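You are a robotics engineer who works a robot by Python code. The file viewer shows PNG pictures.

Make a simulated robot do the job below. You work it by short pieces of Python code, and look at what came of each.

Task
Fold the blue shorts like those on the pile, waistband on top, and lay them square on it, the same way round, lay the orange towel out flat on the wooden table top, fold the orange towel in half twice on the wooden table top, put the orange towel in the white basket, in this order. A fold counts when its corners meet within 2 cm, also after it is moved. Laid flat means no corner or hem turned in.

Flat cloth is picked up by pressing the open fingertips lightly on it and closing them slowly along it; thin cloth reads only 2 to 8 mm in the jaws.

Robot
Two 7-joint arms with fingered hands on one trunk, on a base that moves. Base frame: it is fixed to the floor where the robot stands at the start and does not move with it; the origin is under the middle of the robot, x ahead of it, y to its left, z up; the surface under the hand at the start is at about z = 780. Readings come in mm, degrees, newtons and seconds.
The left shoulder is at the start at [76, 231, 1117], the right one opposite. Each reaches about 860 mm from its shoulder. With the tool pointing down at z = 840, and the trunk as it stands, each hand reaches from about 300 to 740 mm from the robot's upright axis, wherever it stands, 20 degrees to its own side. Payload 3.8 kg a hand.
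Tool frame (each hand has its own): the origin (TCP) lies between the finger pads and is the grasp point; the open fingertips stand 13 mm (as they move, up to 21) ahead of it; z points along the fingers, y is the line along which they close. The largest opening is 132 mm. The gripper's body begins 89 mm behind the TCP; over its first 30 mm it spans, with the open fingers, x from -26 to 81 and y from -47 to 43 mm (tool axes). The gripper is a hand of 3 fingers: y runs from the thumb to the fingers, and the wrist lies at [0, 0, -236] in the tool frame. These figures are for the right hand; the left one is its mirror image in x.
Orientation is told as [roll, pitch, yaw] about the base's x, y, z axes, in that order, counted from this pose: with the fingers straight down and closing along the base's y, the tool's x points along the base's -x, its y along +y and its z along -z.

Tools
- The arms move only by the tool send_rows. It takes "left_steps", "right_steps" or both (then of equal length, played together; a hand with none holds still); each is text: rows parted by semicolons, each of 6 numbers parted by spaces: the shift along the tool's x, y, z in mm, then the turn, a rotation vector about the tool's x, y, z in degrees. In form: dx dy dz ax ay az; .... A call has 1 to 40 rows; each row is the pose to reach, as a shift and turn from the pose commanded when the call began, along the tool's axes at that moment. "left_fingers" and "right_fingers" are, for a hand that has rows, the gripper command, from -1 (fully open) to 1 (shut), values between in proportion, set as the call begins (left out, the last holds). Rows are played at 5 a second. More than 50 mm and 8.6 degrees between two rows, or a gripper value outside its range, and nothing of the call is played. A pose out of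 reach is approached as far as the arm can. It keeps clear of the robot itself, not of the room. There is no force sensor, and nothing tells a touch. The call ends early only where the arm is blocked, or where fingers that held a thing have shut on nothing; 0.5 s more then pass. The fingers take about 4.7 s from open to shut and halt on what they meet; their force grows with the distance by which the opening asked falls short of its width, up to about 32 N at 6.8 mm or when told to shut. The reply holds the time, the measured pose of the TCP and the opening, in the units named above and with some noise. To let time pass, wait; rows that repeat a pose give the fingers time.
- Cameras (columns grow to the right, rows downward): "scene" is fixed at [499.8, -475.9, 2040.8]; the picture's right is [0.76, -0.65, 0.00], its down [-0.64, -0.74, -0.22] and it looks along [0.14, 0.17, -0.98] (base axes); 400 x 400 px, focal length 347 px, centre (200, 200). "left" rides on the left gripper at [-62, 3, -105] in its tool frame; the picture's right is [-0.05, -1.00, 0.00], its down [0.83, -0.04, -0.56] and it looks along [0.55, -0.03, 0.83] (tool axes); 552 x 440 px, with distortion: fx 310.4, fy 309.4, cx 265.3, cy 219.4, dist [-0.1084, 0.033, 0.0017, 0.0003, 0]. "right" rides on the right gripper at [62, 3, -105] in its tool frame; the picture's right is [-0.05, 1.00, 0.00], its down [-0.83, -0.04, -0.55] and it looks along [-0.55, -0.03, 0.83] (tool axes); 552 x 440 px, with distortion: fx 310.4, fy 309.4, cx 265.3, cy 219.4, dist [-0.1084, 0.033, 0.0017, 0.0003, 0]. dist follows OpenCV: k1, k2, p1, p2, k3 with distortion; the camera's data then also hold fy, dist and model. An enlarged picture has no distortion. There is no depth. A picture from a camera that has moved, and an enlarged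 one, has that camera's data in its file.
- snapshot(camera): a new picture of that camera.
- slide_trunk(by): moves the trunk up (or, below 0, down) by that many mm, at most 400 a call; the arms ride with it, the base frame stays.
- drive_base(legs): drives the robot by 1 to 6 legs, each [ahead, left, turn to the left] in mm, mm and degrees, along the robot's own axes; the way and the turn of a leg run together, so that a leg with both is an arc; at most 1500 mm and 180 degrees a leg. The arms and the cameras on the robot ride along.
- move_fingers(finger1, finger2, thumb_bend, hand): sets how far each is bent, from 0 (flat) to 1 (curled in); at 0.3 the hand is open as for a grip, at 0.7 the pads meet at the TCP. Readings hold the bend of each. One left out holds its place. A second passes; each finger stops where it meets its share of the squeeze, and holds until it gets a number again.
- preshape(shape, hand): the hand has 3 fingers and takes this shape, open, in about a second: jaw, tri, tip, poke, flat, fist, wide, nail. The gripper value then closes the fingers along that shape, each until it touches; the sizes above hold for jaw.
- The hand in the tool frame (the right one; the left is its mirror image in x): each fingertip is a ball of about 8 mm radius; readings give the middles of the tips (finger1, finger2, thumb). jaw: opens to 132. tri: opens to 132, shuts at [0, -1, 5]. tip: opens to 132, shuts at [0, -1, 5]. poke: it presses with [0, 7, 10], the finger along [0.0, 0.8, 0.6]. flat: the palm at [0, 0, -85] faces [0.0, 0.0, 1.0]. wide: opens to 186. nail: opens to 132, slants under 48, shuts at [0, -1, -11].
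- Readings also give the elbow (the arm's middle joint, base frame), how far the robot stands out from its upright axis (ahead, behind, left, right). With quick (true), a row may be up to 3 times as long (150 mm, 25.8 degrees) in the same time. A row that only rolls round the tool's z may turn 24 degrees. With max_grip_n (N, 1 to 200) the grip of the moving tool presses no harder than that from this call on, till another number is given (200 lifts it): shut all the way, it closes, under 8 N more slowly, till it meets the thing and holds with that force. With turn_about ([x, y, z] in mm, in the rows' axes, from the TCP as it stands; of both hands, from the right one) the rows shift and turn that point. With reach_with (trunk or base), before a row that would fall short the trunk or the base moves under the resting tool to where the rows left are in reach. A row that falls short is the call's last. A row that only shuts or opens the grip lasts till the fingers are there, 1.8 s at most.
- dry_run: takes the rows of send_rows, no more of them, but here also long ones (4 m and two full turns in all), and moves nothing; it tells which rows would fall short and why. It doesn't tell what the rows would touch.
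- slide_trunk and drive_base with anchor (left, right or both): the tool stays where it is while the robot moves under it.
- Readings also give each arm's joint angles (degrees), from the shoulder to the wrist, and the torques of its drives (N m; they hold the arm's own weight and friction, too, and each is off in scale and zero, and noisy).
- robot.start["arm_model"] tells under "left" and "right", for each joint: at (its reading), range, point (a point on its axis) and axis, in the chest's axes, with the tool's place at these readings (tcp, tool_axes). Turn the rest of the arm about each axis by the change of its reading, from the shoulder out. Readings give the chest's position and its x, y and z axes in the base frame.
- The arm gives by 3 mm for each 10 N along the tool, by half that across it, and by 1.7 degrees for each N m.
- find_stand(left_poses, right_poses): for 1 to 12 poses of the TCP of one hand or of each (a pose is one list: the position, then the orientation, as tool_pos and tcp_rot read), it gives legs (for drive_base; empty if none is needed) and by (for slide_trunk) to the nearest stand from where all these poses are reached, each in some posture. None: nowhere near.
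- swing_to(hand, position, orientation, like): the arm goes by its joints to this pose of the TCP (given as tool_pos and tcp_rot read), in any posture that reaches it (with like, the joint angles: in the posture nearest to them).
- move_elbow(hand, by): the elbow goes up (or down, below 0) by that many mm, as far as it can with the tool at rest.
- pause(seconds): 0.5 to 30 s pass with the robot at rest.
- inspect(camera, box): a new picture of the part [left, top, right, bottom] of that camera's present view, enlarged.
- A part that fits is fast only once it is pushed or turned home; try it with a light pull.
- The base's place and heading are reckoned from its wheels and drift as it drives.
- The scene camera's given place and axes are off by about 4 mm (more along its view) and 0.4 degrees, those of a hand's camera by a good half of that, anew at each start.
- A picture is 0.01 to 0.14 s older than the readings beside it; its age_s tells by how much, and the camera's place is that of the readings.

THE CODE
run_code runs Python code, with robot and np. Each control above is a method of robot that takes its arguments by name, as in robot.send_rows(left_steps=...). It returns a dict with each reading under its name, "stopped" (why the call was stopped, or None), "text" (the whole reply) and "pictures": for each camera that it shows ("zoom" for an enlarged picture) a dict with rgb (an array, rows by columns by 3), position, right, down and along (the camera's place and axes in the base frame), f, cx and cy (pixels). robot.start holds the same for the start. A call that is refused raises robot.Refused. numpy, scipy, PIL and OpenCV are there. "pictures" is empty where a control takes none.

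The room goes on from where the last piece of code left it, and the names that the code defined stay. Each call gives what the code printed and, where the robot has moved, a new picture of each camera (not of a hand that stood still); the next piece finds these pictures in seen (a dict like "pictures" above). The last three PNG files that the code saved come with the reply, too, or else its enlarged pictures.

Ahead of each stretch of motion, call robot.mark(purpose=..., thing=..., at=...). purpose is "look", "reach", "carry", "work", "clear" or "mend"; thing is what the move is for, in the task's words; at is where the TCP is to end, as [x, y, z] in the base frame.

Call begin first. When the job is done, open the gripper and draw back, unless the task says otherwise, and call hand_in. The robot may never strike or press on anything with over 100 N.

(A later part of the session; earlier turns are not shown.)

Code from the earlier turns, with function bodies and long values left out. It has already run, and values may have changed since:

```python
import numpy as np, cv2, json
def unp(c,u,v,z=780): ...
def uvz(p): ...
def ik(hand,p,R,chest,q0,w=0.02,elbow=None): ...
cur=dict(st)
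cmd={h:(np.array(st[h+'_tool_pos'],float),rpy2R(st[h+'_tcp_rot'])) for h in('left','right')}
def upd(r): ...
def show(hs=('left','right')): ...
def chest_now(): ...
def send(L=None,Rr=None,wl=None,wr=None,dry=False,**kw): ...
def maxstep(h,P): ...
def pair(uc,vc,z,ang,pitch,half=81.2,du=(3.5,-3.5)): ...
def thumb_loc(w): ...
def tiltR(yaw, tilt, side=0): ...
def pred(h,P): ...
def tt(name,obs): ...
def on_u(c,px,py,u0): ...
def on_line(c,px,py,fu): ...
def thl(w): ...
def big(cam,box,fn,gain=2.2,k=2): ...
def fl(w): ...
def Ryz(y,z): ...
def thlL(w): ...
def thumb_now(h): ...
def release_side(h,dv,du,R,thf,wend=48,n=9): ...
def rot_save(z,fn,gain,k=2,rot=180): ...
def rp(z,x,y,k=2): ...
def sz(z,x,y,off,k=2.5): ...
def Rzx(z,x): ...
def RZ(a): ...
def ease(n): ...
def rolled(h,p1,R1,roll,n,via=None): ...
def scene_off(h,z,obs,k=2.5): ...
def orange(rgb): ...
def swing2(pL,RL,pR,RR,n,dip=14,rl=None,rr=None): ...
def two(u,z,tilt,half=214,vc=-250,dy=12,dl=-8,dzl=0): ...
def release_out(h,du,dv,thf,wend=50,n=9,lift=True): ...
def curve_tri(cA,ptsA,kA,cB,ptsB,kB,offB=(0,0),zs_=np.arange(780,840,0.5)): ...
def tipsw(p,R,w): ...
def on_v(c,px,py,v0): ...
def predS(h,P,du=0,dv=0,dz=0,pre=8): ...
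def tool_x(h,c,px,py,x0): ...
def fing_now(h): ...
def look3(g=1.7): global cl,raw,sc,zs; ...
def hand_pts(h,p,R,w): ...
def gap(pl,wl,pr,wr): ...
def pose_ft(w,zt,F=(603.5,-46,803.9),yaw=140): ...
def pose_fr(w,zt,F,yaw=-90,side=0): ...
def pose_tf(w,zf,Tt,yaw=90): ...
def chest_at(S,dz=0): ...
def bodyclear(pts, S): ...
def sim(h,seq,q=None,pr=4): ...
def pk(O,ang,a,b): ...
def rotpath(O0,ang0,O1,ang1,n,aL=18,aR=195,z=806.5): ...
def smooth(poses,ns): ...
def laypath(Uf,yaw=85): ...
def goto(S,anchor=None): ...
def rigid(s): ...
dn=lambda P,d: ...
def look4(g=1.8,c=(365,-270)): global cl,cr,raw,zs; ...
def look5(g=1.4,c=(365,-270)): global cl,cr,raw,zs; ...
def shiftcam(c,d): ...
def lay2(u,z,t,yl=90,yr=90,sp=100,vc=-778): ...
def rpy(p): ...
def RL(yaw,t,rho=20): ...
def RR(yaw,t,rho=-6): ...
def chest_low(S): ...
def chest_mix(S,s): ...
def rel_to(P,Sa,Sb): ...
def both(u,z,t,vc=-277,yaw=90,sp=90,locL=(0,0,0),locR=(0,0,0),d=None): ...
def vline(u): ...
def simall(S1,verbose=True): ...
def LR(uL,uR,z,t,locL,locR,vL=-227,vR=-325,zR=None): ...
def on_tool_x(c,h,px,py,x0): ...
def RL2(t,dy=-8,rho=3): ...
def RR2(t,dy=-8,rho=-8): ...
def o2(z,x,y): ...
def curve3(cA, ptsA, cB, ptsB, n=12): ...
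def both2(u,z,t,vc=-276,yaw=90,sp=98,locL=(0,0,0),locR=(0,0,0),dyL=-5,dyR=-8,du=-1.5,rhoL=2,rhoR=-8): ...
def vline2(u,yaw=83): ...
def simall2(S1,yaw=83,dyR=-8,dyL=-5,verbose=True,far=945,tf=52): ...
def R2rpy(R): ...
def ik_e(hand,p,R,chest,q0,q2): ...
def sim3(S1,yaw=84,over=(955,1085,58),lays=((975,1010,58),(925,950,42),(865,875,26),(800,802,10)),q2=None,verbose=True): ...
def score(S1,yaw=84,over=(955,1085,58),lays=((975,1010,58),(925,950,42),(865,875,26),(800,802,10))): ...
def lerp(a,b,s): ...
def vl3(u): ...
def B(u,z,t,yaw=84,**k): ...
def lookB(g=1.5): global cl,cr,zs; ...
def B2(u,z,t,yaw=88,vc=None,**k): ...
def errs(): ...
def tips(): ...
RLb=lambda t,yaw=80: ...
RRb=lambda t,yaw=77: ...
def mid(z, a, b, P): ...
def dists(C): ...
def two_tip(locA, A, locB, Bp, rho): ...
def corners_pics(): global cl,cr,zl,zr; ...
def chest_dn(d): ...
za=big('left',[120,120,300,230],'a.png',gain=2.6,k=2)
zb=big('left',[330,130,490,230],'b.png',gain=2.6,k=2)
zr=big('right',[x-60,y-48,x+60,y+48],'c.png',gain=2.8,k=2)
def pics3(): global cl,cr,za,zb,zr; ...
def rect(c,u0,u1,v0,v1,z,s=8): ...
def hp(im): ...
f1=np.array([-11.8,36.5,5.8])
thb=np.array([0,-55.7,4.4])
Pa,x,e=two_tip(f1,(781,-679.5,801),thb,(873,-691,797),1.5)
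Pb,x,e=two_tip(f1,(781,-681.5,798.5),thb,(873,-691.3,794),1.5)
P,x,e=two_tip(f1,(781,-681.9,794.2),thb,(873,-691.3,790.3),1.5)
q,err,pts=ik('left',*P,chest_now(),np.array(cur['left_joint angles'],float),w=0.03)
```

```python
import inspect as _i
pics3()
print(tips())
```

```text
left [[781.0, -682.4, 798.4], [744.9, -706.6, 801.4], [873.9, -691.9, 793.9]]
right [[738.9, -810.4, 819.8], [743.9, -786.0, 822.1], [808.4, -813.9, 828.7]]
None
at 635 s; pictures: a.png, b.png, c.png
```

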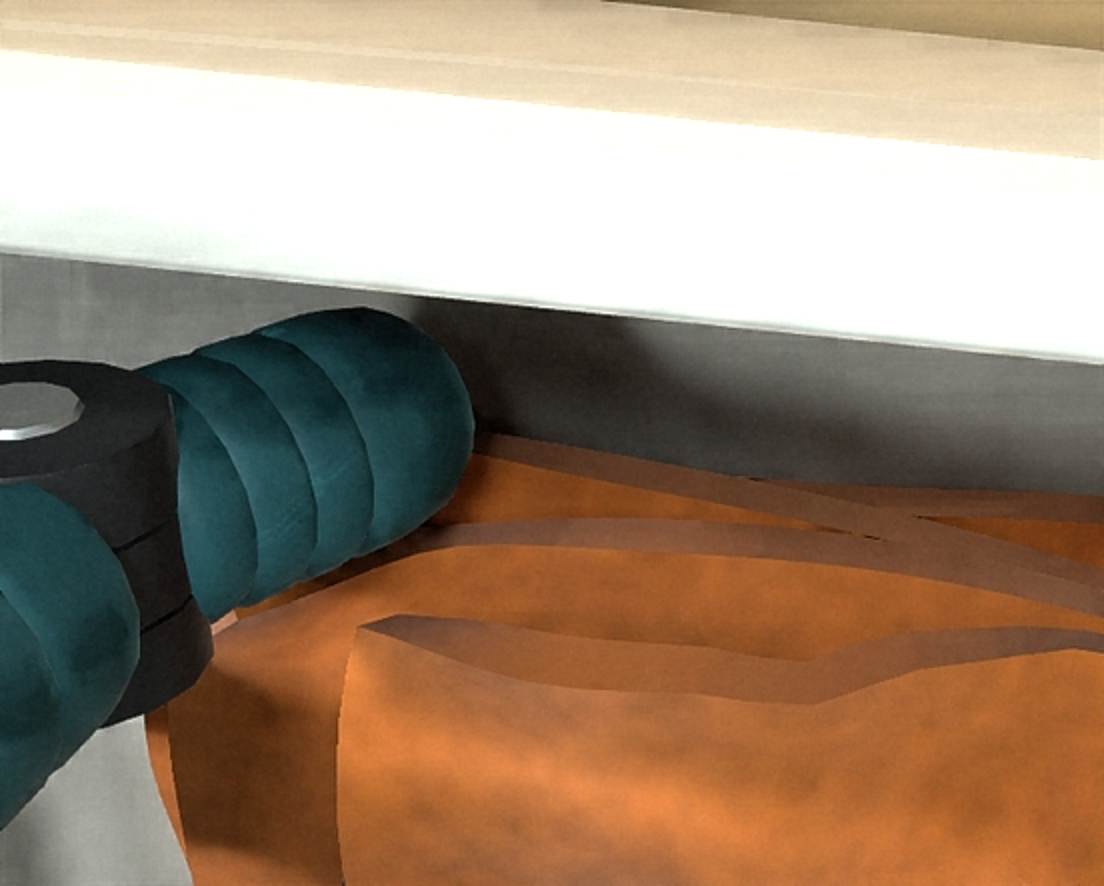

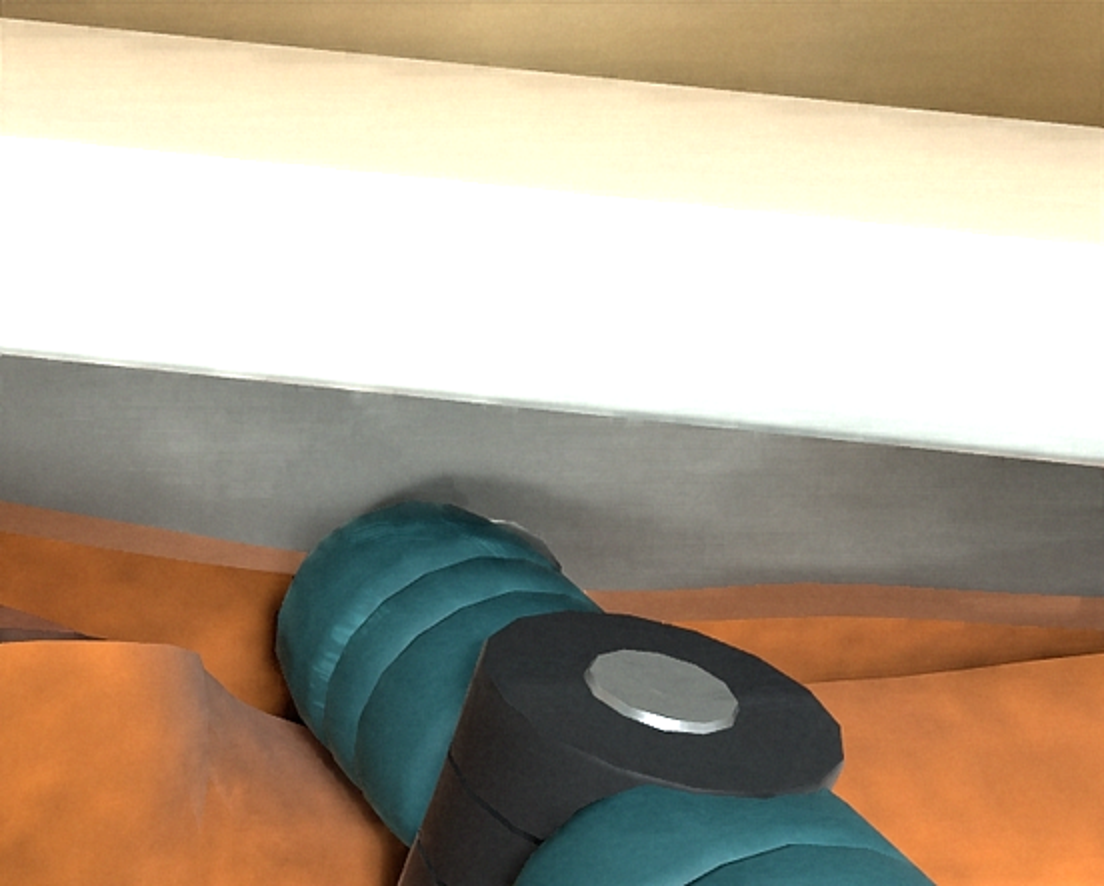

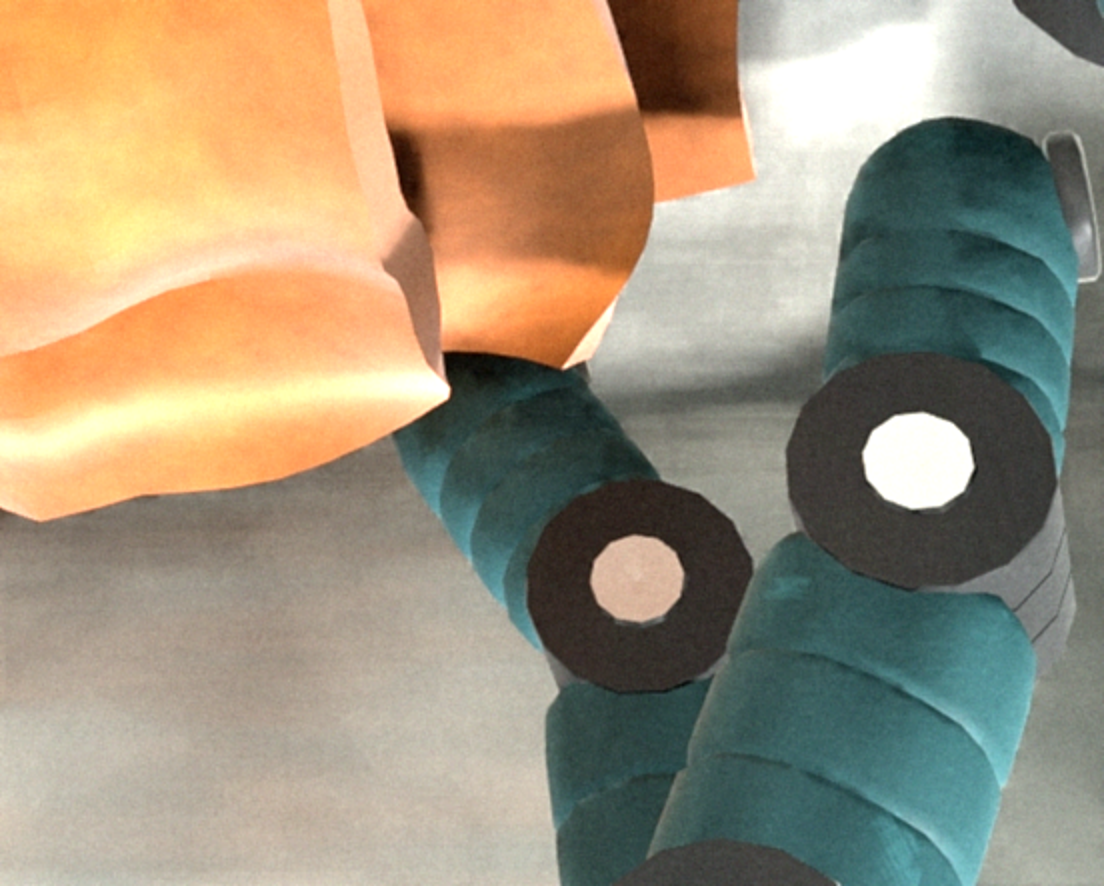

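```python
f1=(-11.8,36.5,5.8);thb=(0,-55.7,4.4)
Pa,x,e=two_tip(f1,(781,-683.0,797.2),thb,(873,-691.3,790.3),1.5);print(x,e)
Pb,x,e=two_tip(f1,(781,-685.2,796.5),thb,(873,-691.3,790.3),1.5);print(x,e)
Pc,x,e=two_tip(f1,(781,-685.2,793.5),thb,(873,-691.3,790.0),1.5);print(x,e)
Pd,x,e=two_tip(f1,(781,-685.2,790.7),thb,(873,-691.3,789.3),1.5);print(x,e)
robot.mark(purpose='mend',thing='orange towel',at=Pd[0].round().tolist())
r=send(L=[Pa,Pb,Pc,Pd]);show(('left',));tips();print(errs())
pics3()
```

```text
[92.13233873 -5.36805956] [ 0.32932609 -0.02971094 -0.02469927]
[93.49019666 -4.93971949] [ 0.54989442 -0.03646044 -0.03705822]
[93.47895872 -3.25305796] [ 0.69214093 -0.04589194 -0.02633255]
[93.47453869 -1.93849319] [ 0.74820912 -0.04960951 -0.01138514]
t 636.2 stopped None base [161.3, -447.2, -31.2] chest [196.6, -469.1, 1056.4]
left uvz [ 818.7 -696.1  799.2] err [ 1.6 -1.3  4.8] 1.1 w 77.1 q [109.0, 9.0, -23.0, 26.0, 38.0, -98.0, -123.0] elb [ 630. -462. 1015.]
   tips [[-11.8, 35.6, 5.2], [12.0, 73.6, 4.9], [0.0, -55.9, 4.8]] tq [15.15, 3.49, 1.4, 3.25, -0.04, -0.22, 0.03]
left [[782.4, -686.4, 794.2], [745.8, -712.3, 795.8], [874.4, -693.1, 793.5]]
right [[738.8, -810.4, 819.9], [743.8, -786.0, 822.2], [808.3, -813.9, 828.8]]
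{'left': [1.6, -1.3, 4.8], 'right': [-0.6, 1.4, 2.5]}
at 636 s; pictures: scene, left, a.png, b.png, c.png
```

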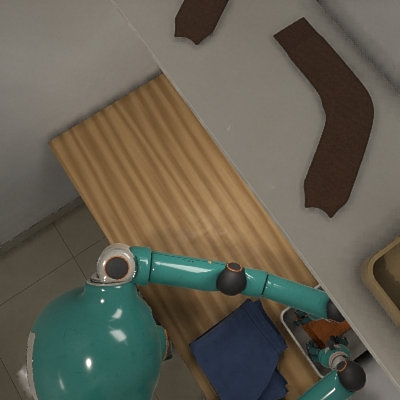

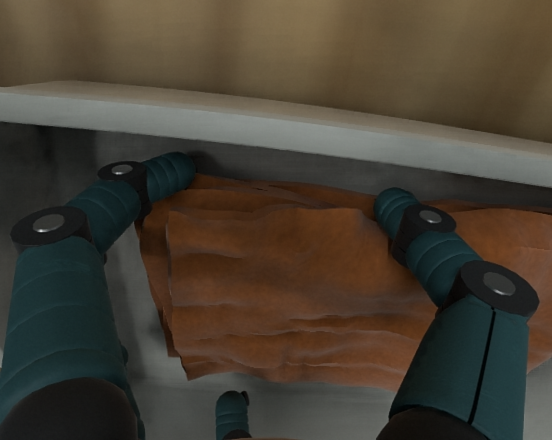

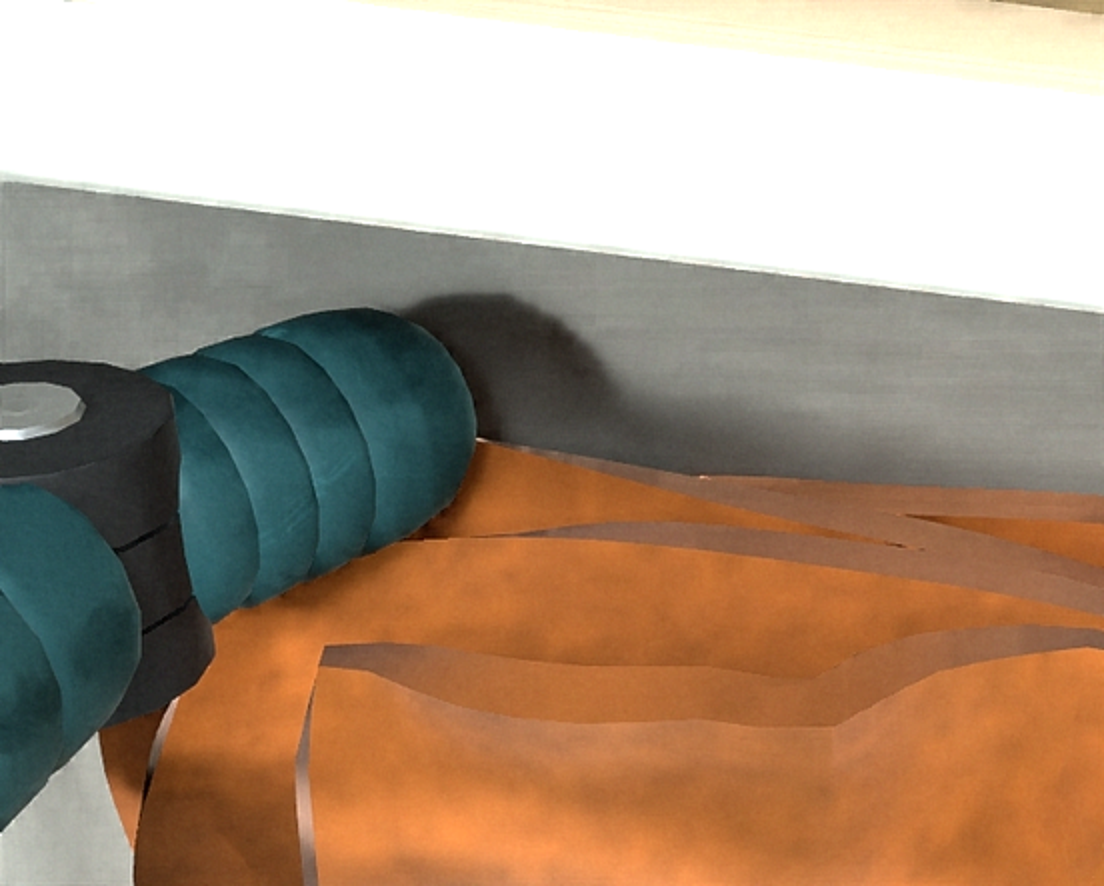

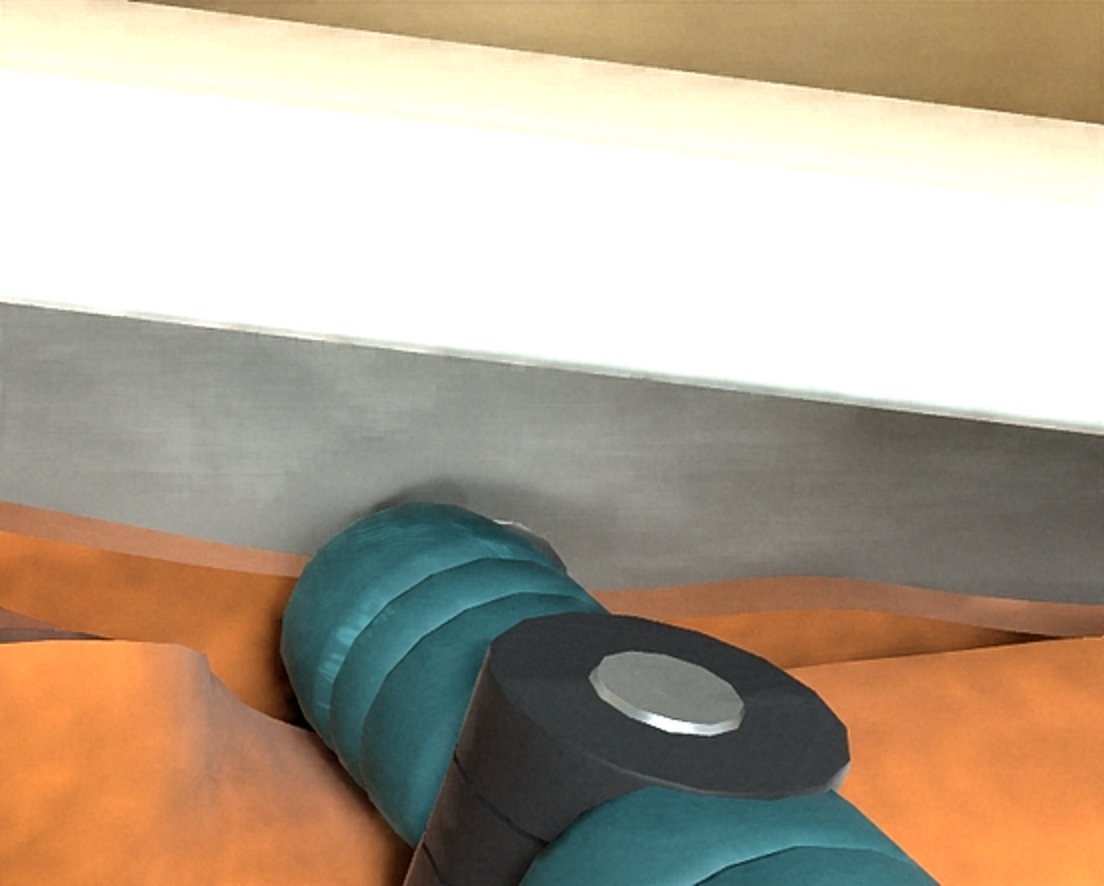

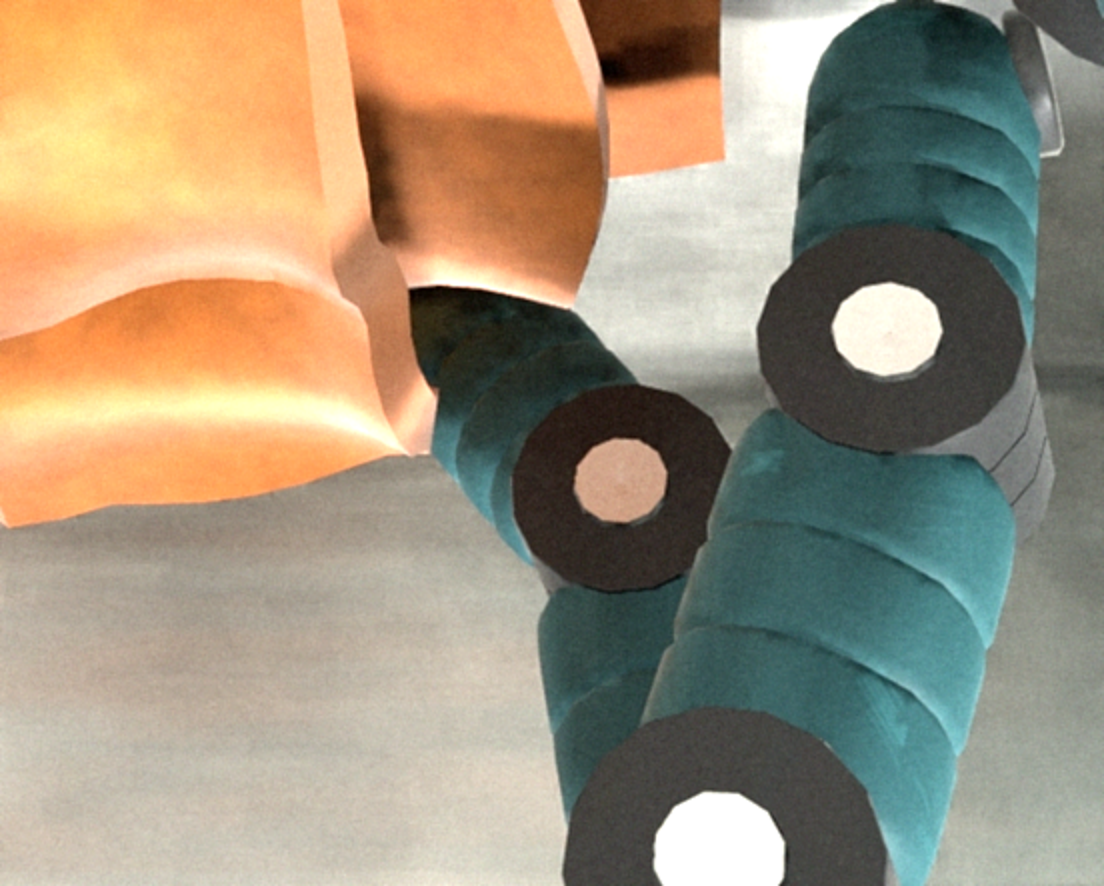

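```python
robot.mark(purpose='mend',thing='orange towel',at=Pd[0].round().tolist())
r=upd(robot.move_fingers(thumb_bend=0.30,hand='left'));print(r['stopped']);show(('left',));tips()
pics3()
```

```text
None
t 637.5 stopped None base [161.3, -447.1, -31.2] chest [196.3, -468.9, 1056.4]
left uvz [ 819.5 -696.2  801.1] err [ 2.5 -1.4  6.7] 1.5 w 75.6 q [109.0, 9.0, -23.0, 26.0, 38.0, -98.0, -123.0] elb [ 630. -461. 1015.]
   tips [[-11.8, 35.6, 5.2], [12.0, 73.6, 4.9], [0.1, -53.3, 7.0]] tq [13.14, 2.12, 1.03, 3.52, 0.13, 0.02, 0.07]
left [[783.2, -686.6, 795.9], [746.7, -712.5, 797.2], [872.6, -693.5, 793.6]]
right [[738.5, -810.4, 820.1], [743.5, -785.9, 822.4], [808.0, -813.8, 829.0]]
at 637 s; pictures: scene, a.png, b.png, c.png
```

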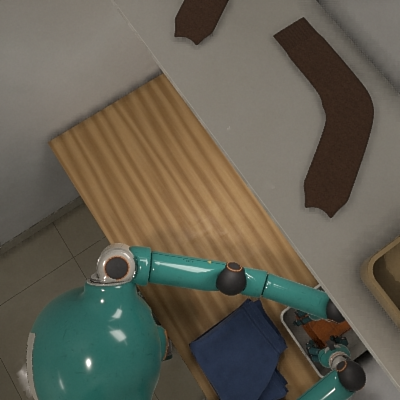

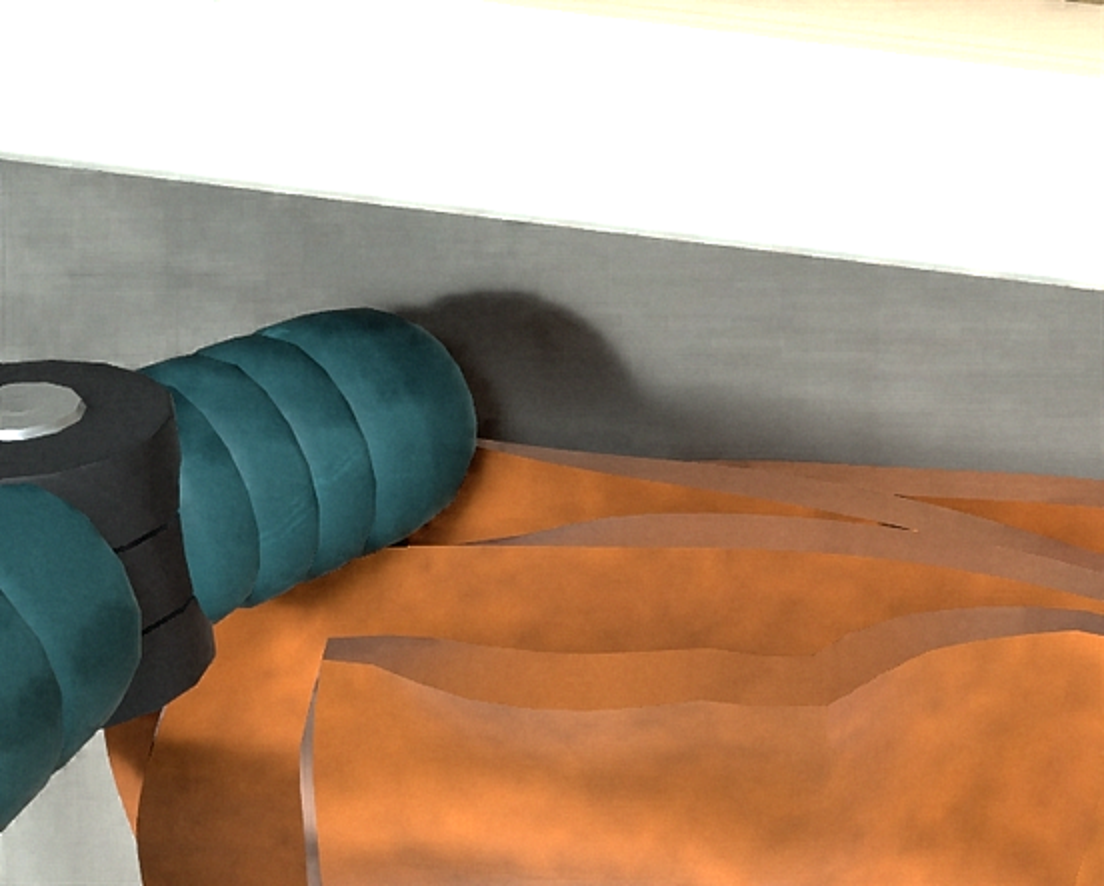

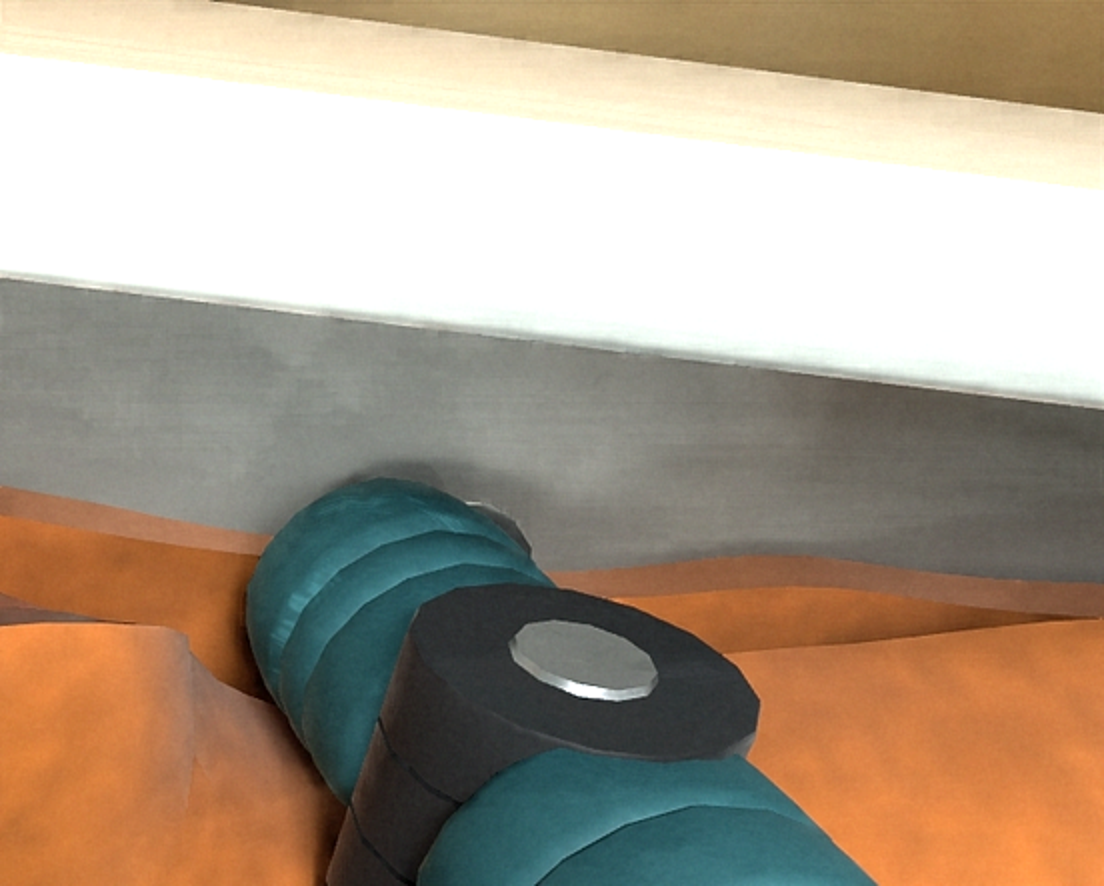

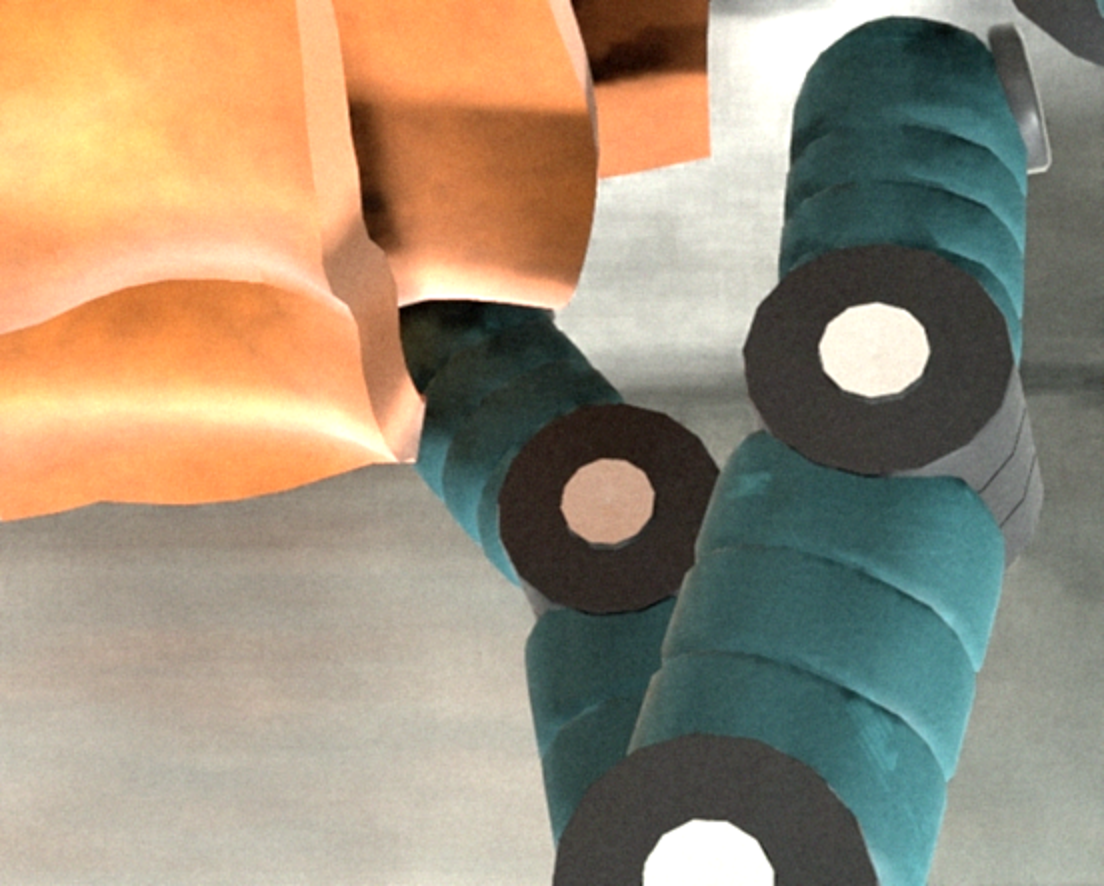

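```python
Pe,x,e=two_tip(f1,(781,-685.2,790.0),thb,(873,-691.3,791.0),1.5);print(x,e)
robot.mark(purpose='mend',thing='orange towel',at=Pe[0].round().tolist())
r=send(L=[Pe]);show(('left',));tips();print(cur['left_bend'])
pics3()
```

```text
[93.47412618 -0.43511026] [ 0.75344515 -0.0499567   0.00818908]
t 638.1 stopped None base [161.4, -447.2, -31.2] chest [196.6, -469.1, 1056.3]
left uvz [ 818.5 -696.3  800.4] err [ 1.6 -1.5  5.8] 1.0 w 77.3 q [107.0, 10.0, -23.0, 31.0, 37.0, -99.0, -121.0] elb [ 634. -455. 1004.]
   tips [[-11.8, 35.6, 5.2], [12.0, 73.6, 4.9], [-0.1, -55.0, 7.6]] tq [14.94, 2.92, 1.5, 3.33, -0.09, 0.01, 0.08]
left [[782.3, -686.6, 794.6], [745.7, -712.4, 795.4], [873.5, -693.5, 793.2]]
right [[738.7, -810.5, 820.0], [743.7, -786.1, 822.3], [808.2, -814.0, 828.9]]
[0.53, 0.3, 0.39]
at 638 s; pictures: scene, a.png, b.png, c.png
```

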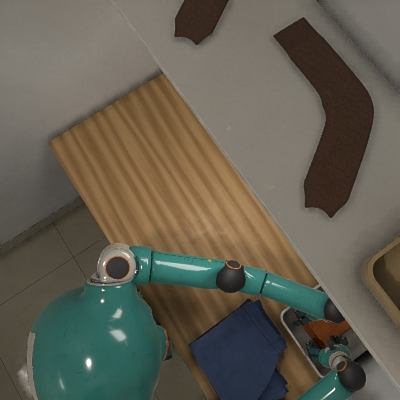

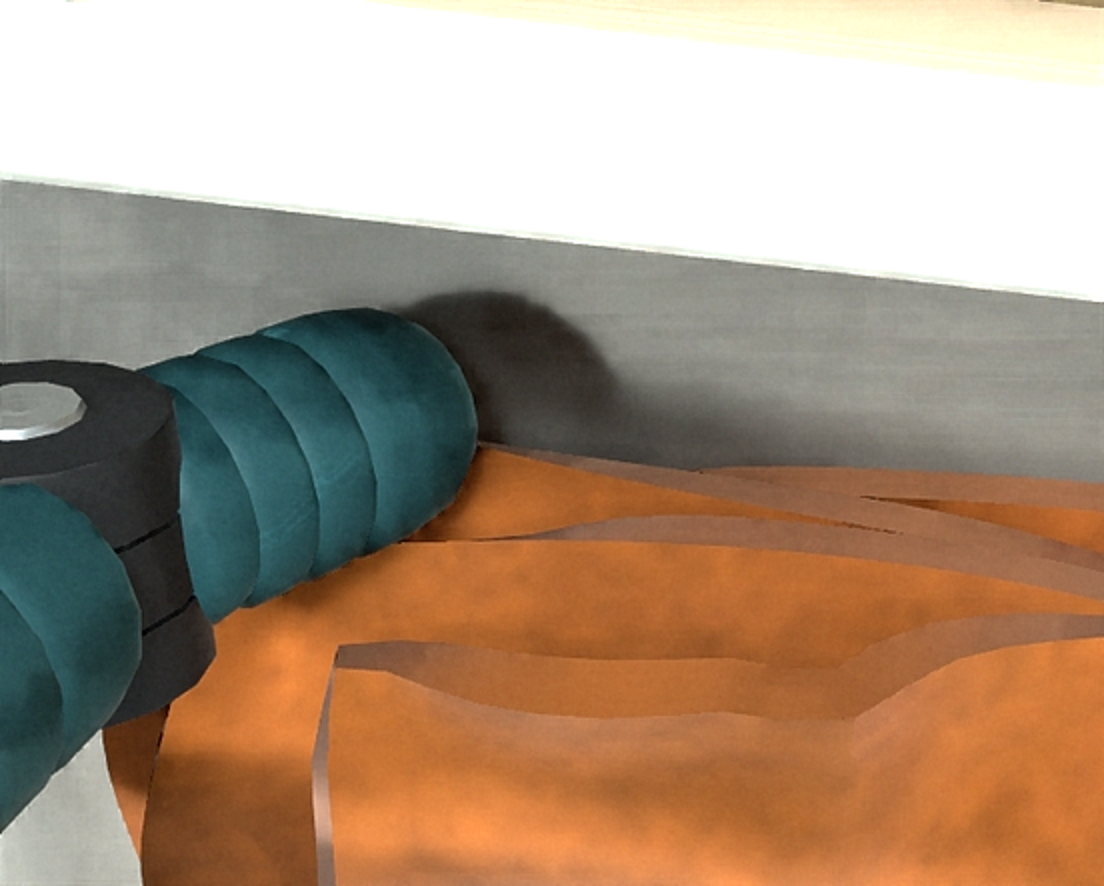

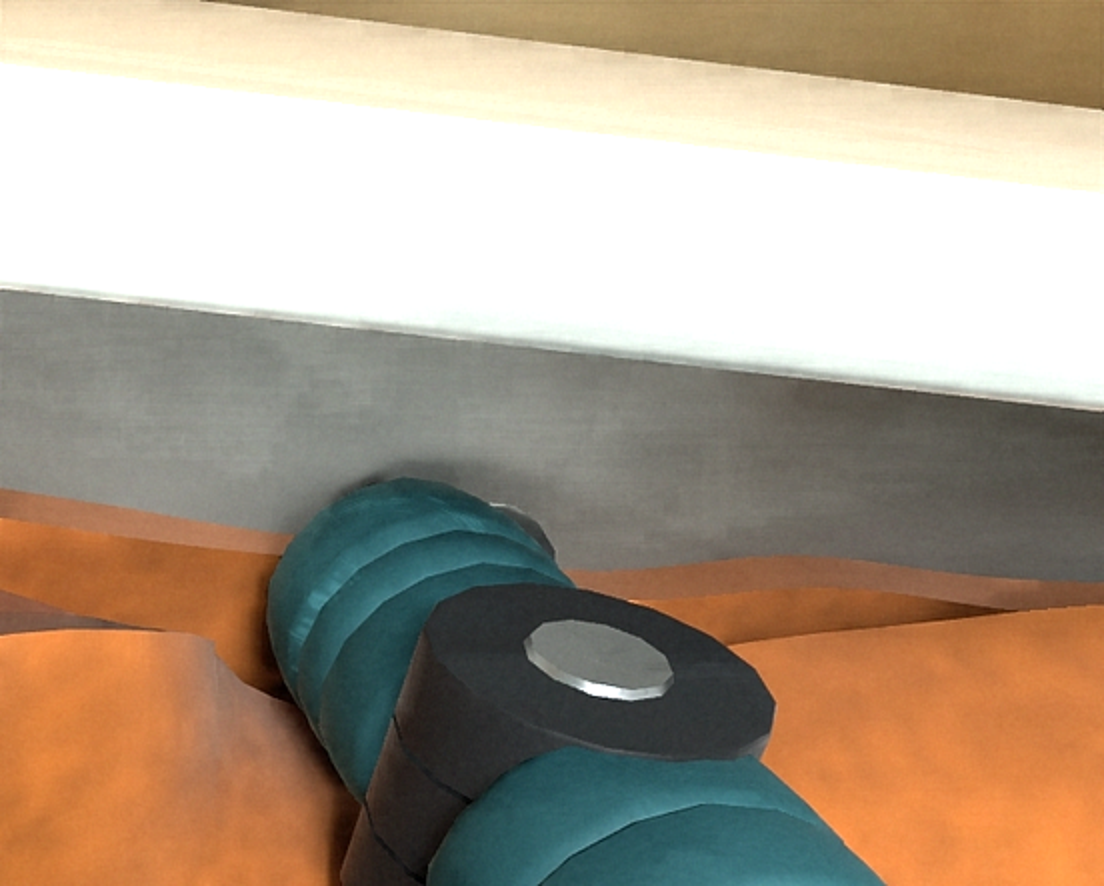

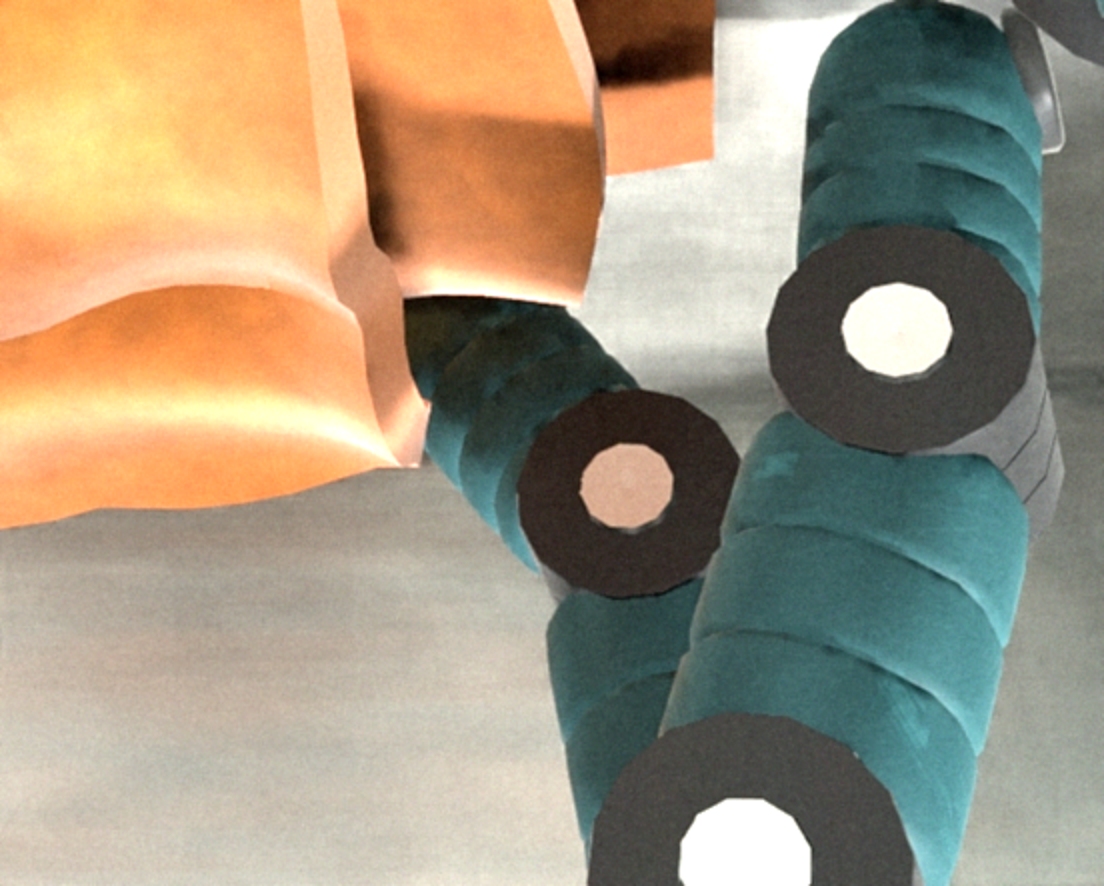

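```python
r=upd(robot.pause(seconds=1.0));show(('left',));tips();print(cur['left_bend'])
pics3()
```

```text
t 639.1 stopped None base [161.4, -447.1, -31.2] chest [196.5, -469.1, 1056.3]
left uvz [ 818.3 -696.1  800.4] err [ 1.4 -1.3  5.8] 0.8 w 81.1 q [107.0, 10.0, -23.0, 31.0, 37.0, -99.0, -122.0] elb [ 634. -455. 1004.]
   tips [[-11.8, 35.6, 5.2], [12.0, 73.6, 4.9], [0.1, -58.4, 7.3]] tq [15.0, 3.21, 1.24, 3.42, -0.06, 0.02, 0.09]
left [[782.1, -686.5, 794.6], [745.5, -712.4, 795.5], [876.6, -693.2, 793.4]]
right [[738.7, -810.5, 820.1], [743.7, -786.1, 822.4], [808.2, -814.0, 829.0]]
[0.53, 0.3, 0.37]
at 639 s; pictures: scene, left, a.png, b.png, c.png
```

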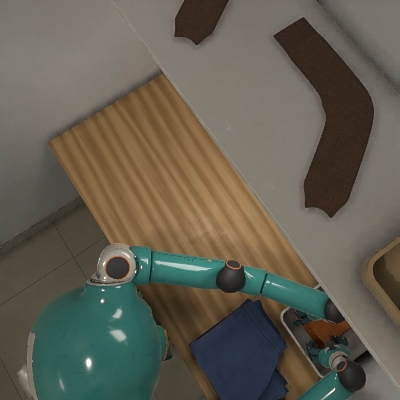

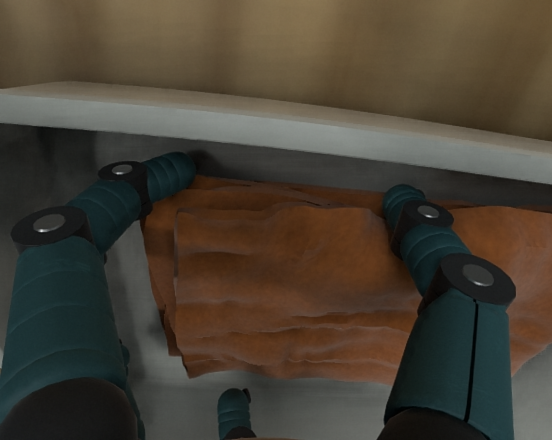

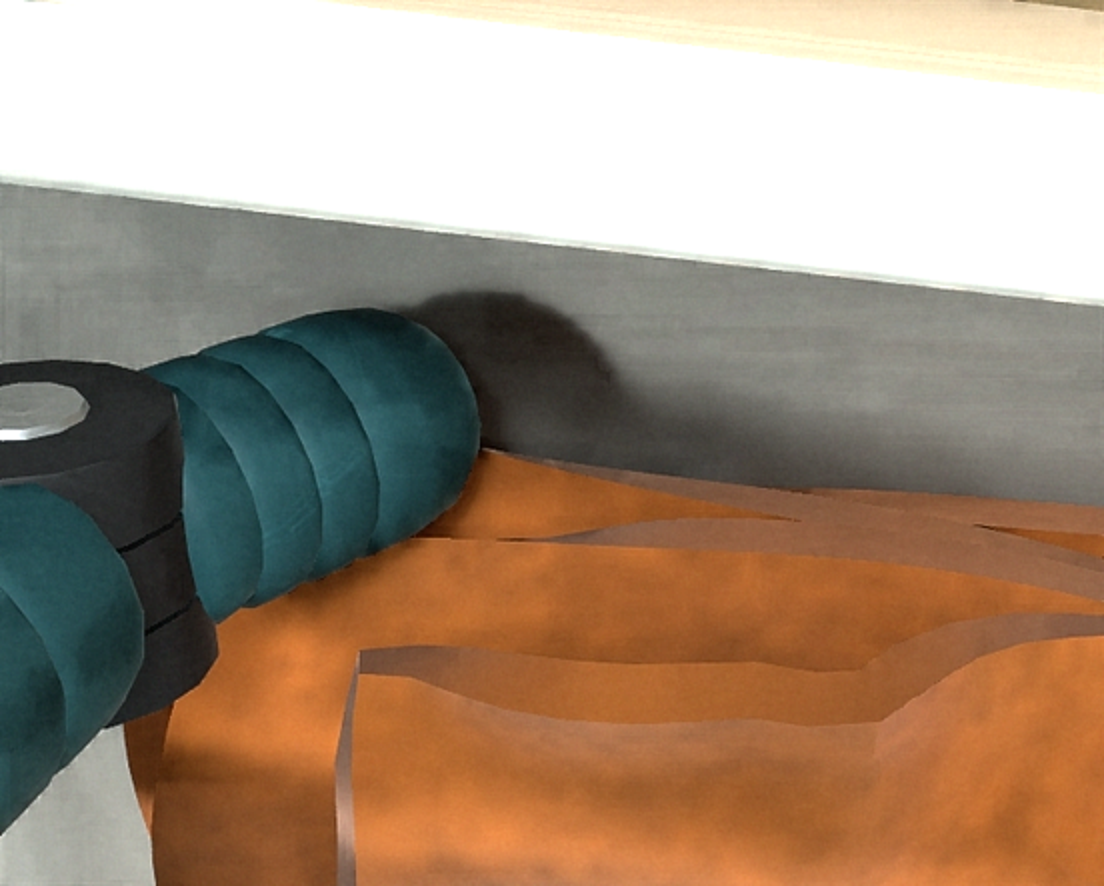

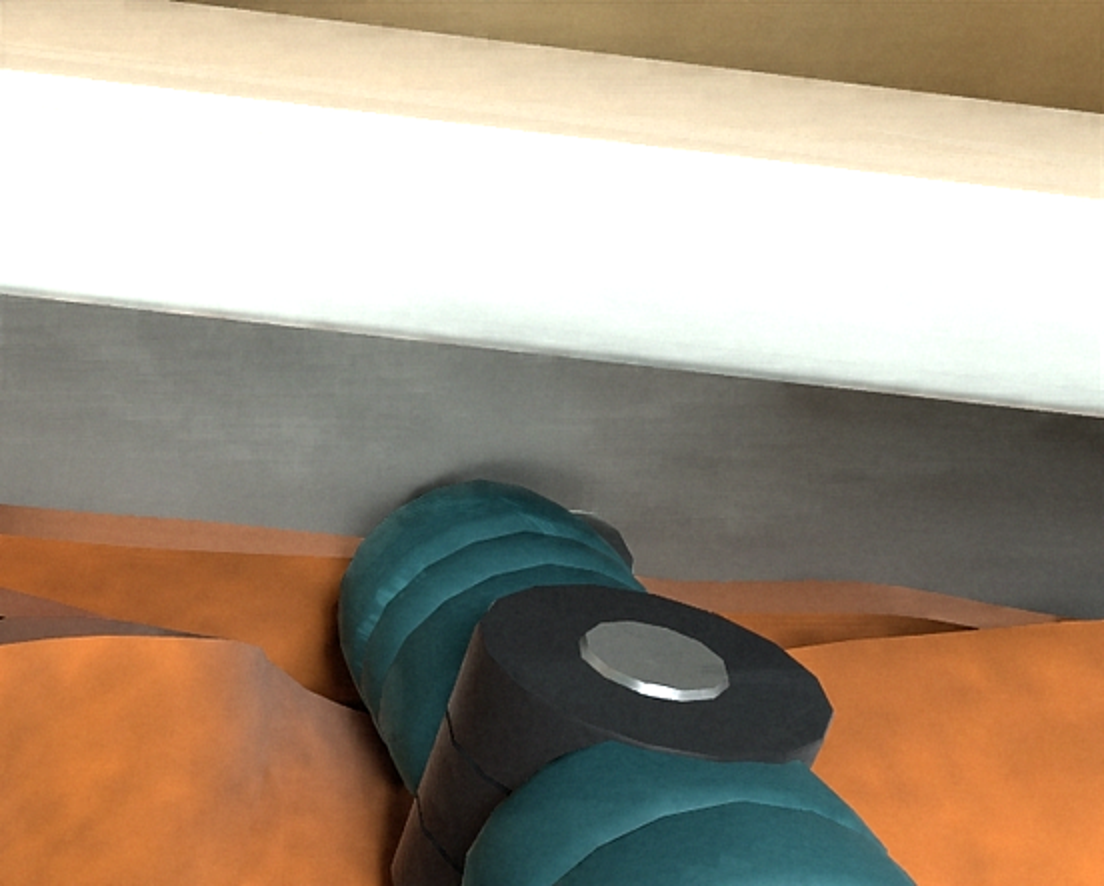

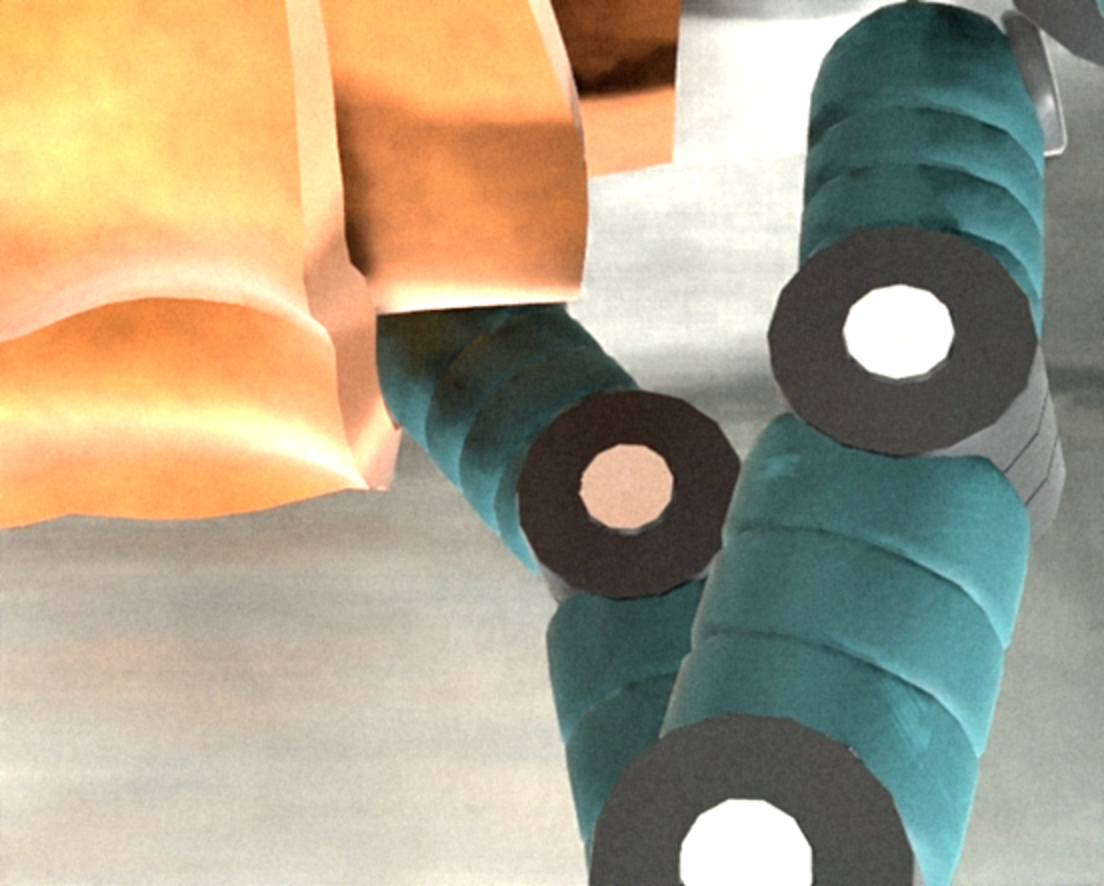

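```python
r=upd(robot.pause(seconds=1.5));show(('left',));tips();print(cur['left_bend'])
pics3()
```

```text
t 640.7 stopped None base [161.4, -447.2, -31.2] chest [196.8, -469.2, 1056.3]
left uvz [ 818.3 -695.8  799. ] err [ 1.4 -1.   4.4] 0.8 w 92.3 q [107.0, 10.0, -23.0, 30.0, 37.0, -99.0, -122.0] elb [ 634. -455. 1004.]
   tips [[-11.8, 35.6, 5.2], [12.0, 73.6, 4.9], [-0.1, -70.2, 4.3]] tq [16.69, 2.69, 1.87, 4.1, -0.08, -0.02, 0.01]
left [[782.2, -686.2, 793.3], [745.5, -712.1, 794.2], [888.4, -691.9, 794.9]]
right [[738.9, -810.6, 819.9], [743.9, -786.2, 822.2], [808.4, -814.1, 828.8]]
[0.53, 0.3, 0.33]
at 641 s; pictures: scene, left, a.png, b.png, c.png
```

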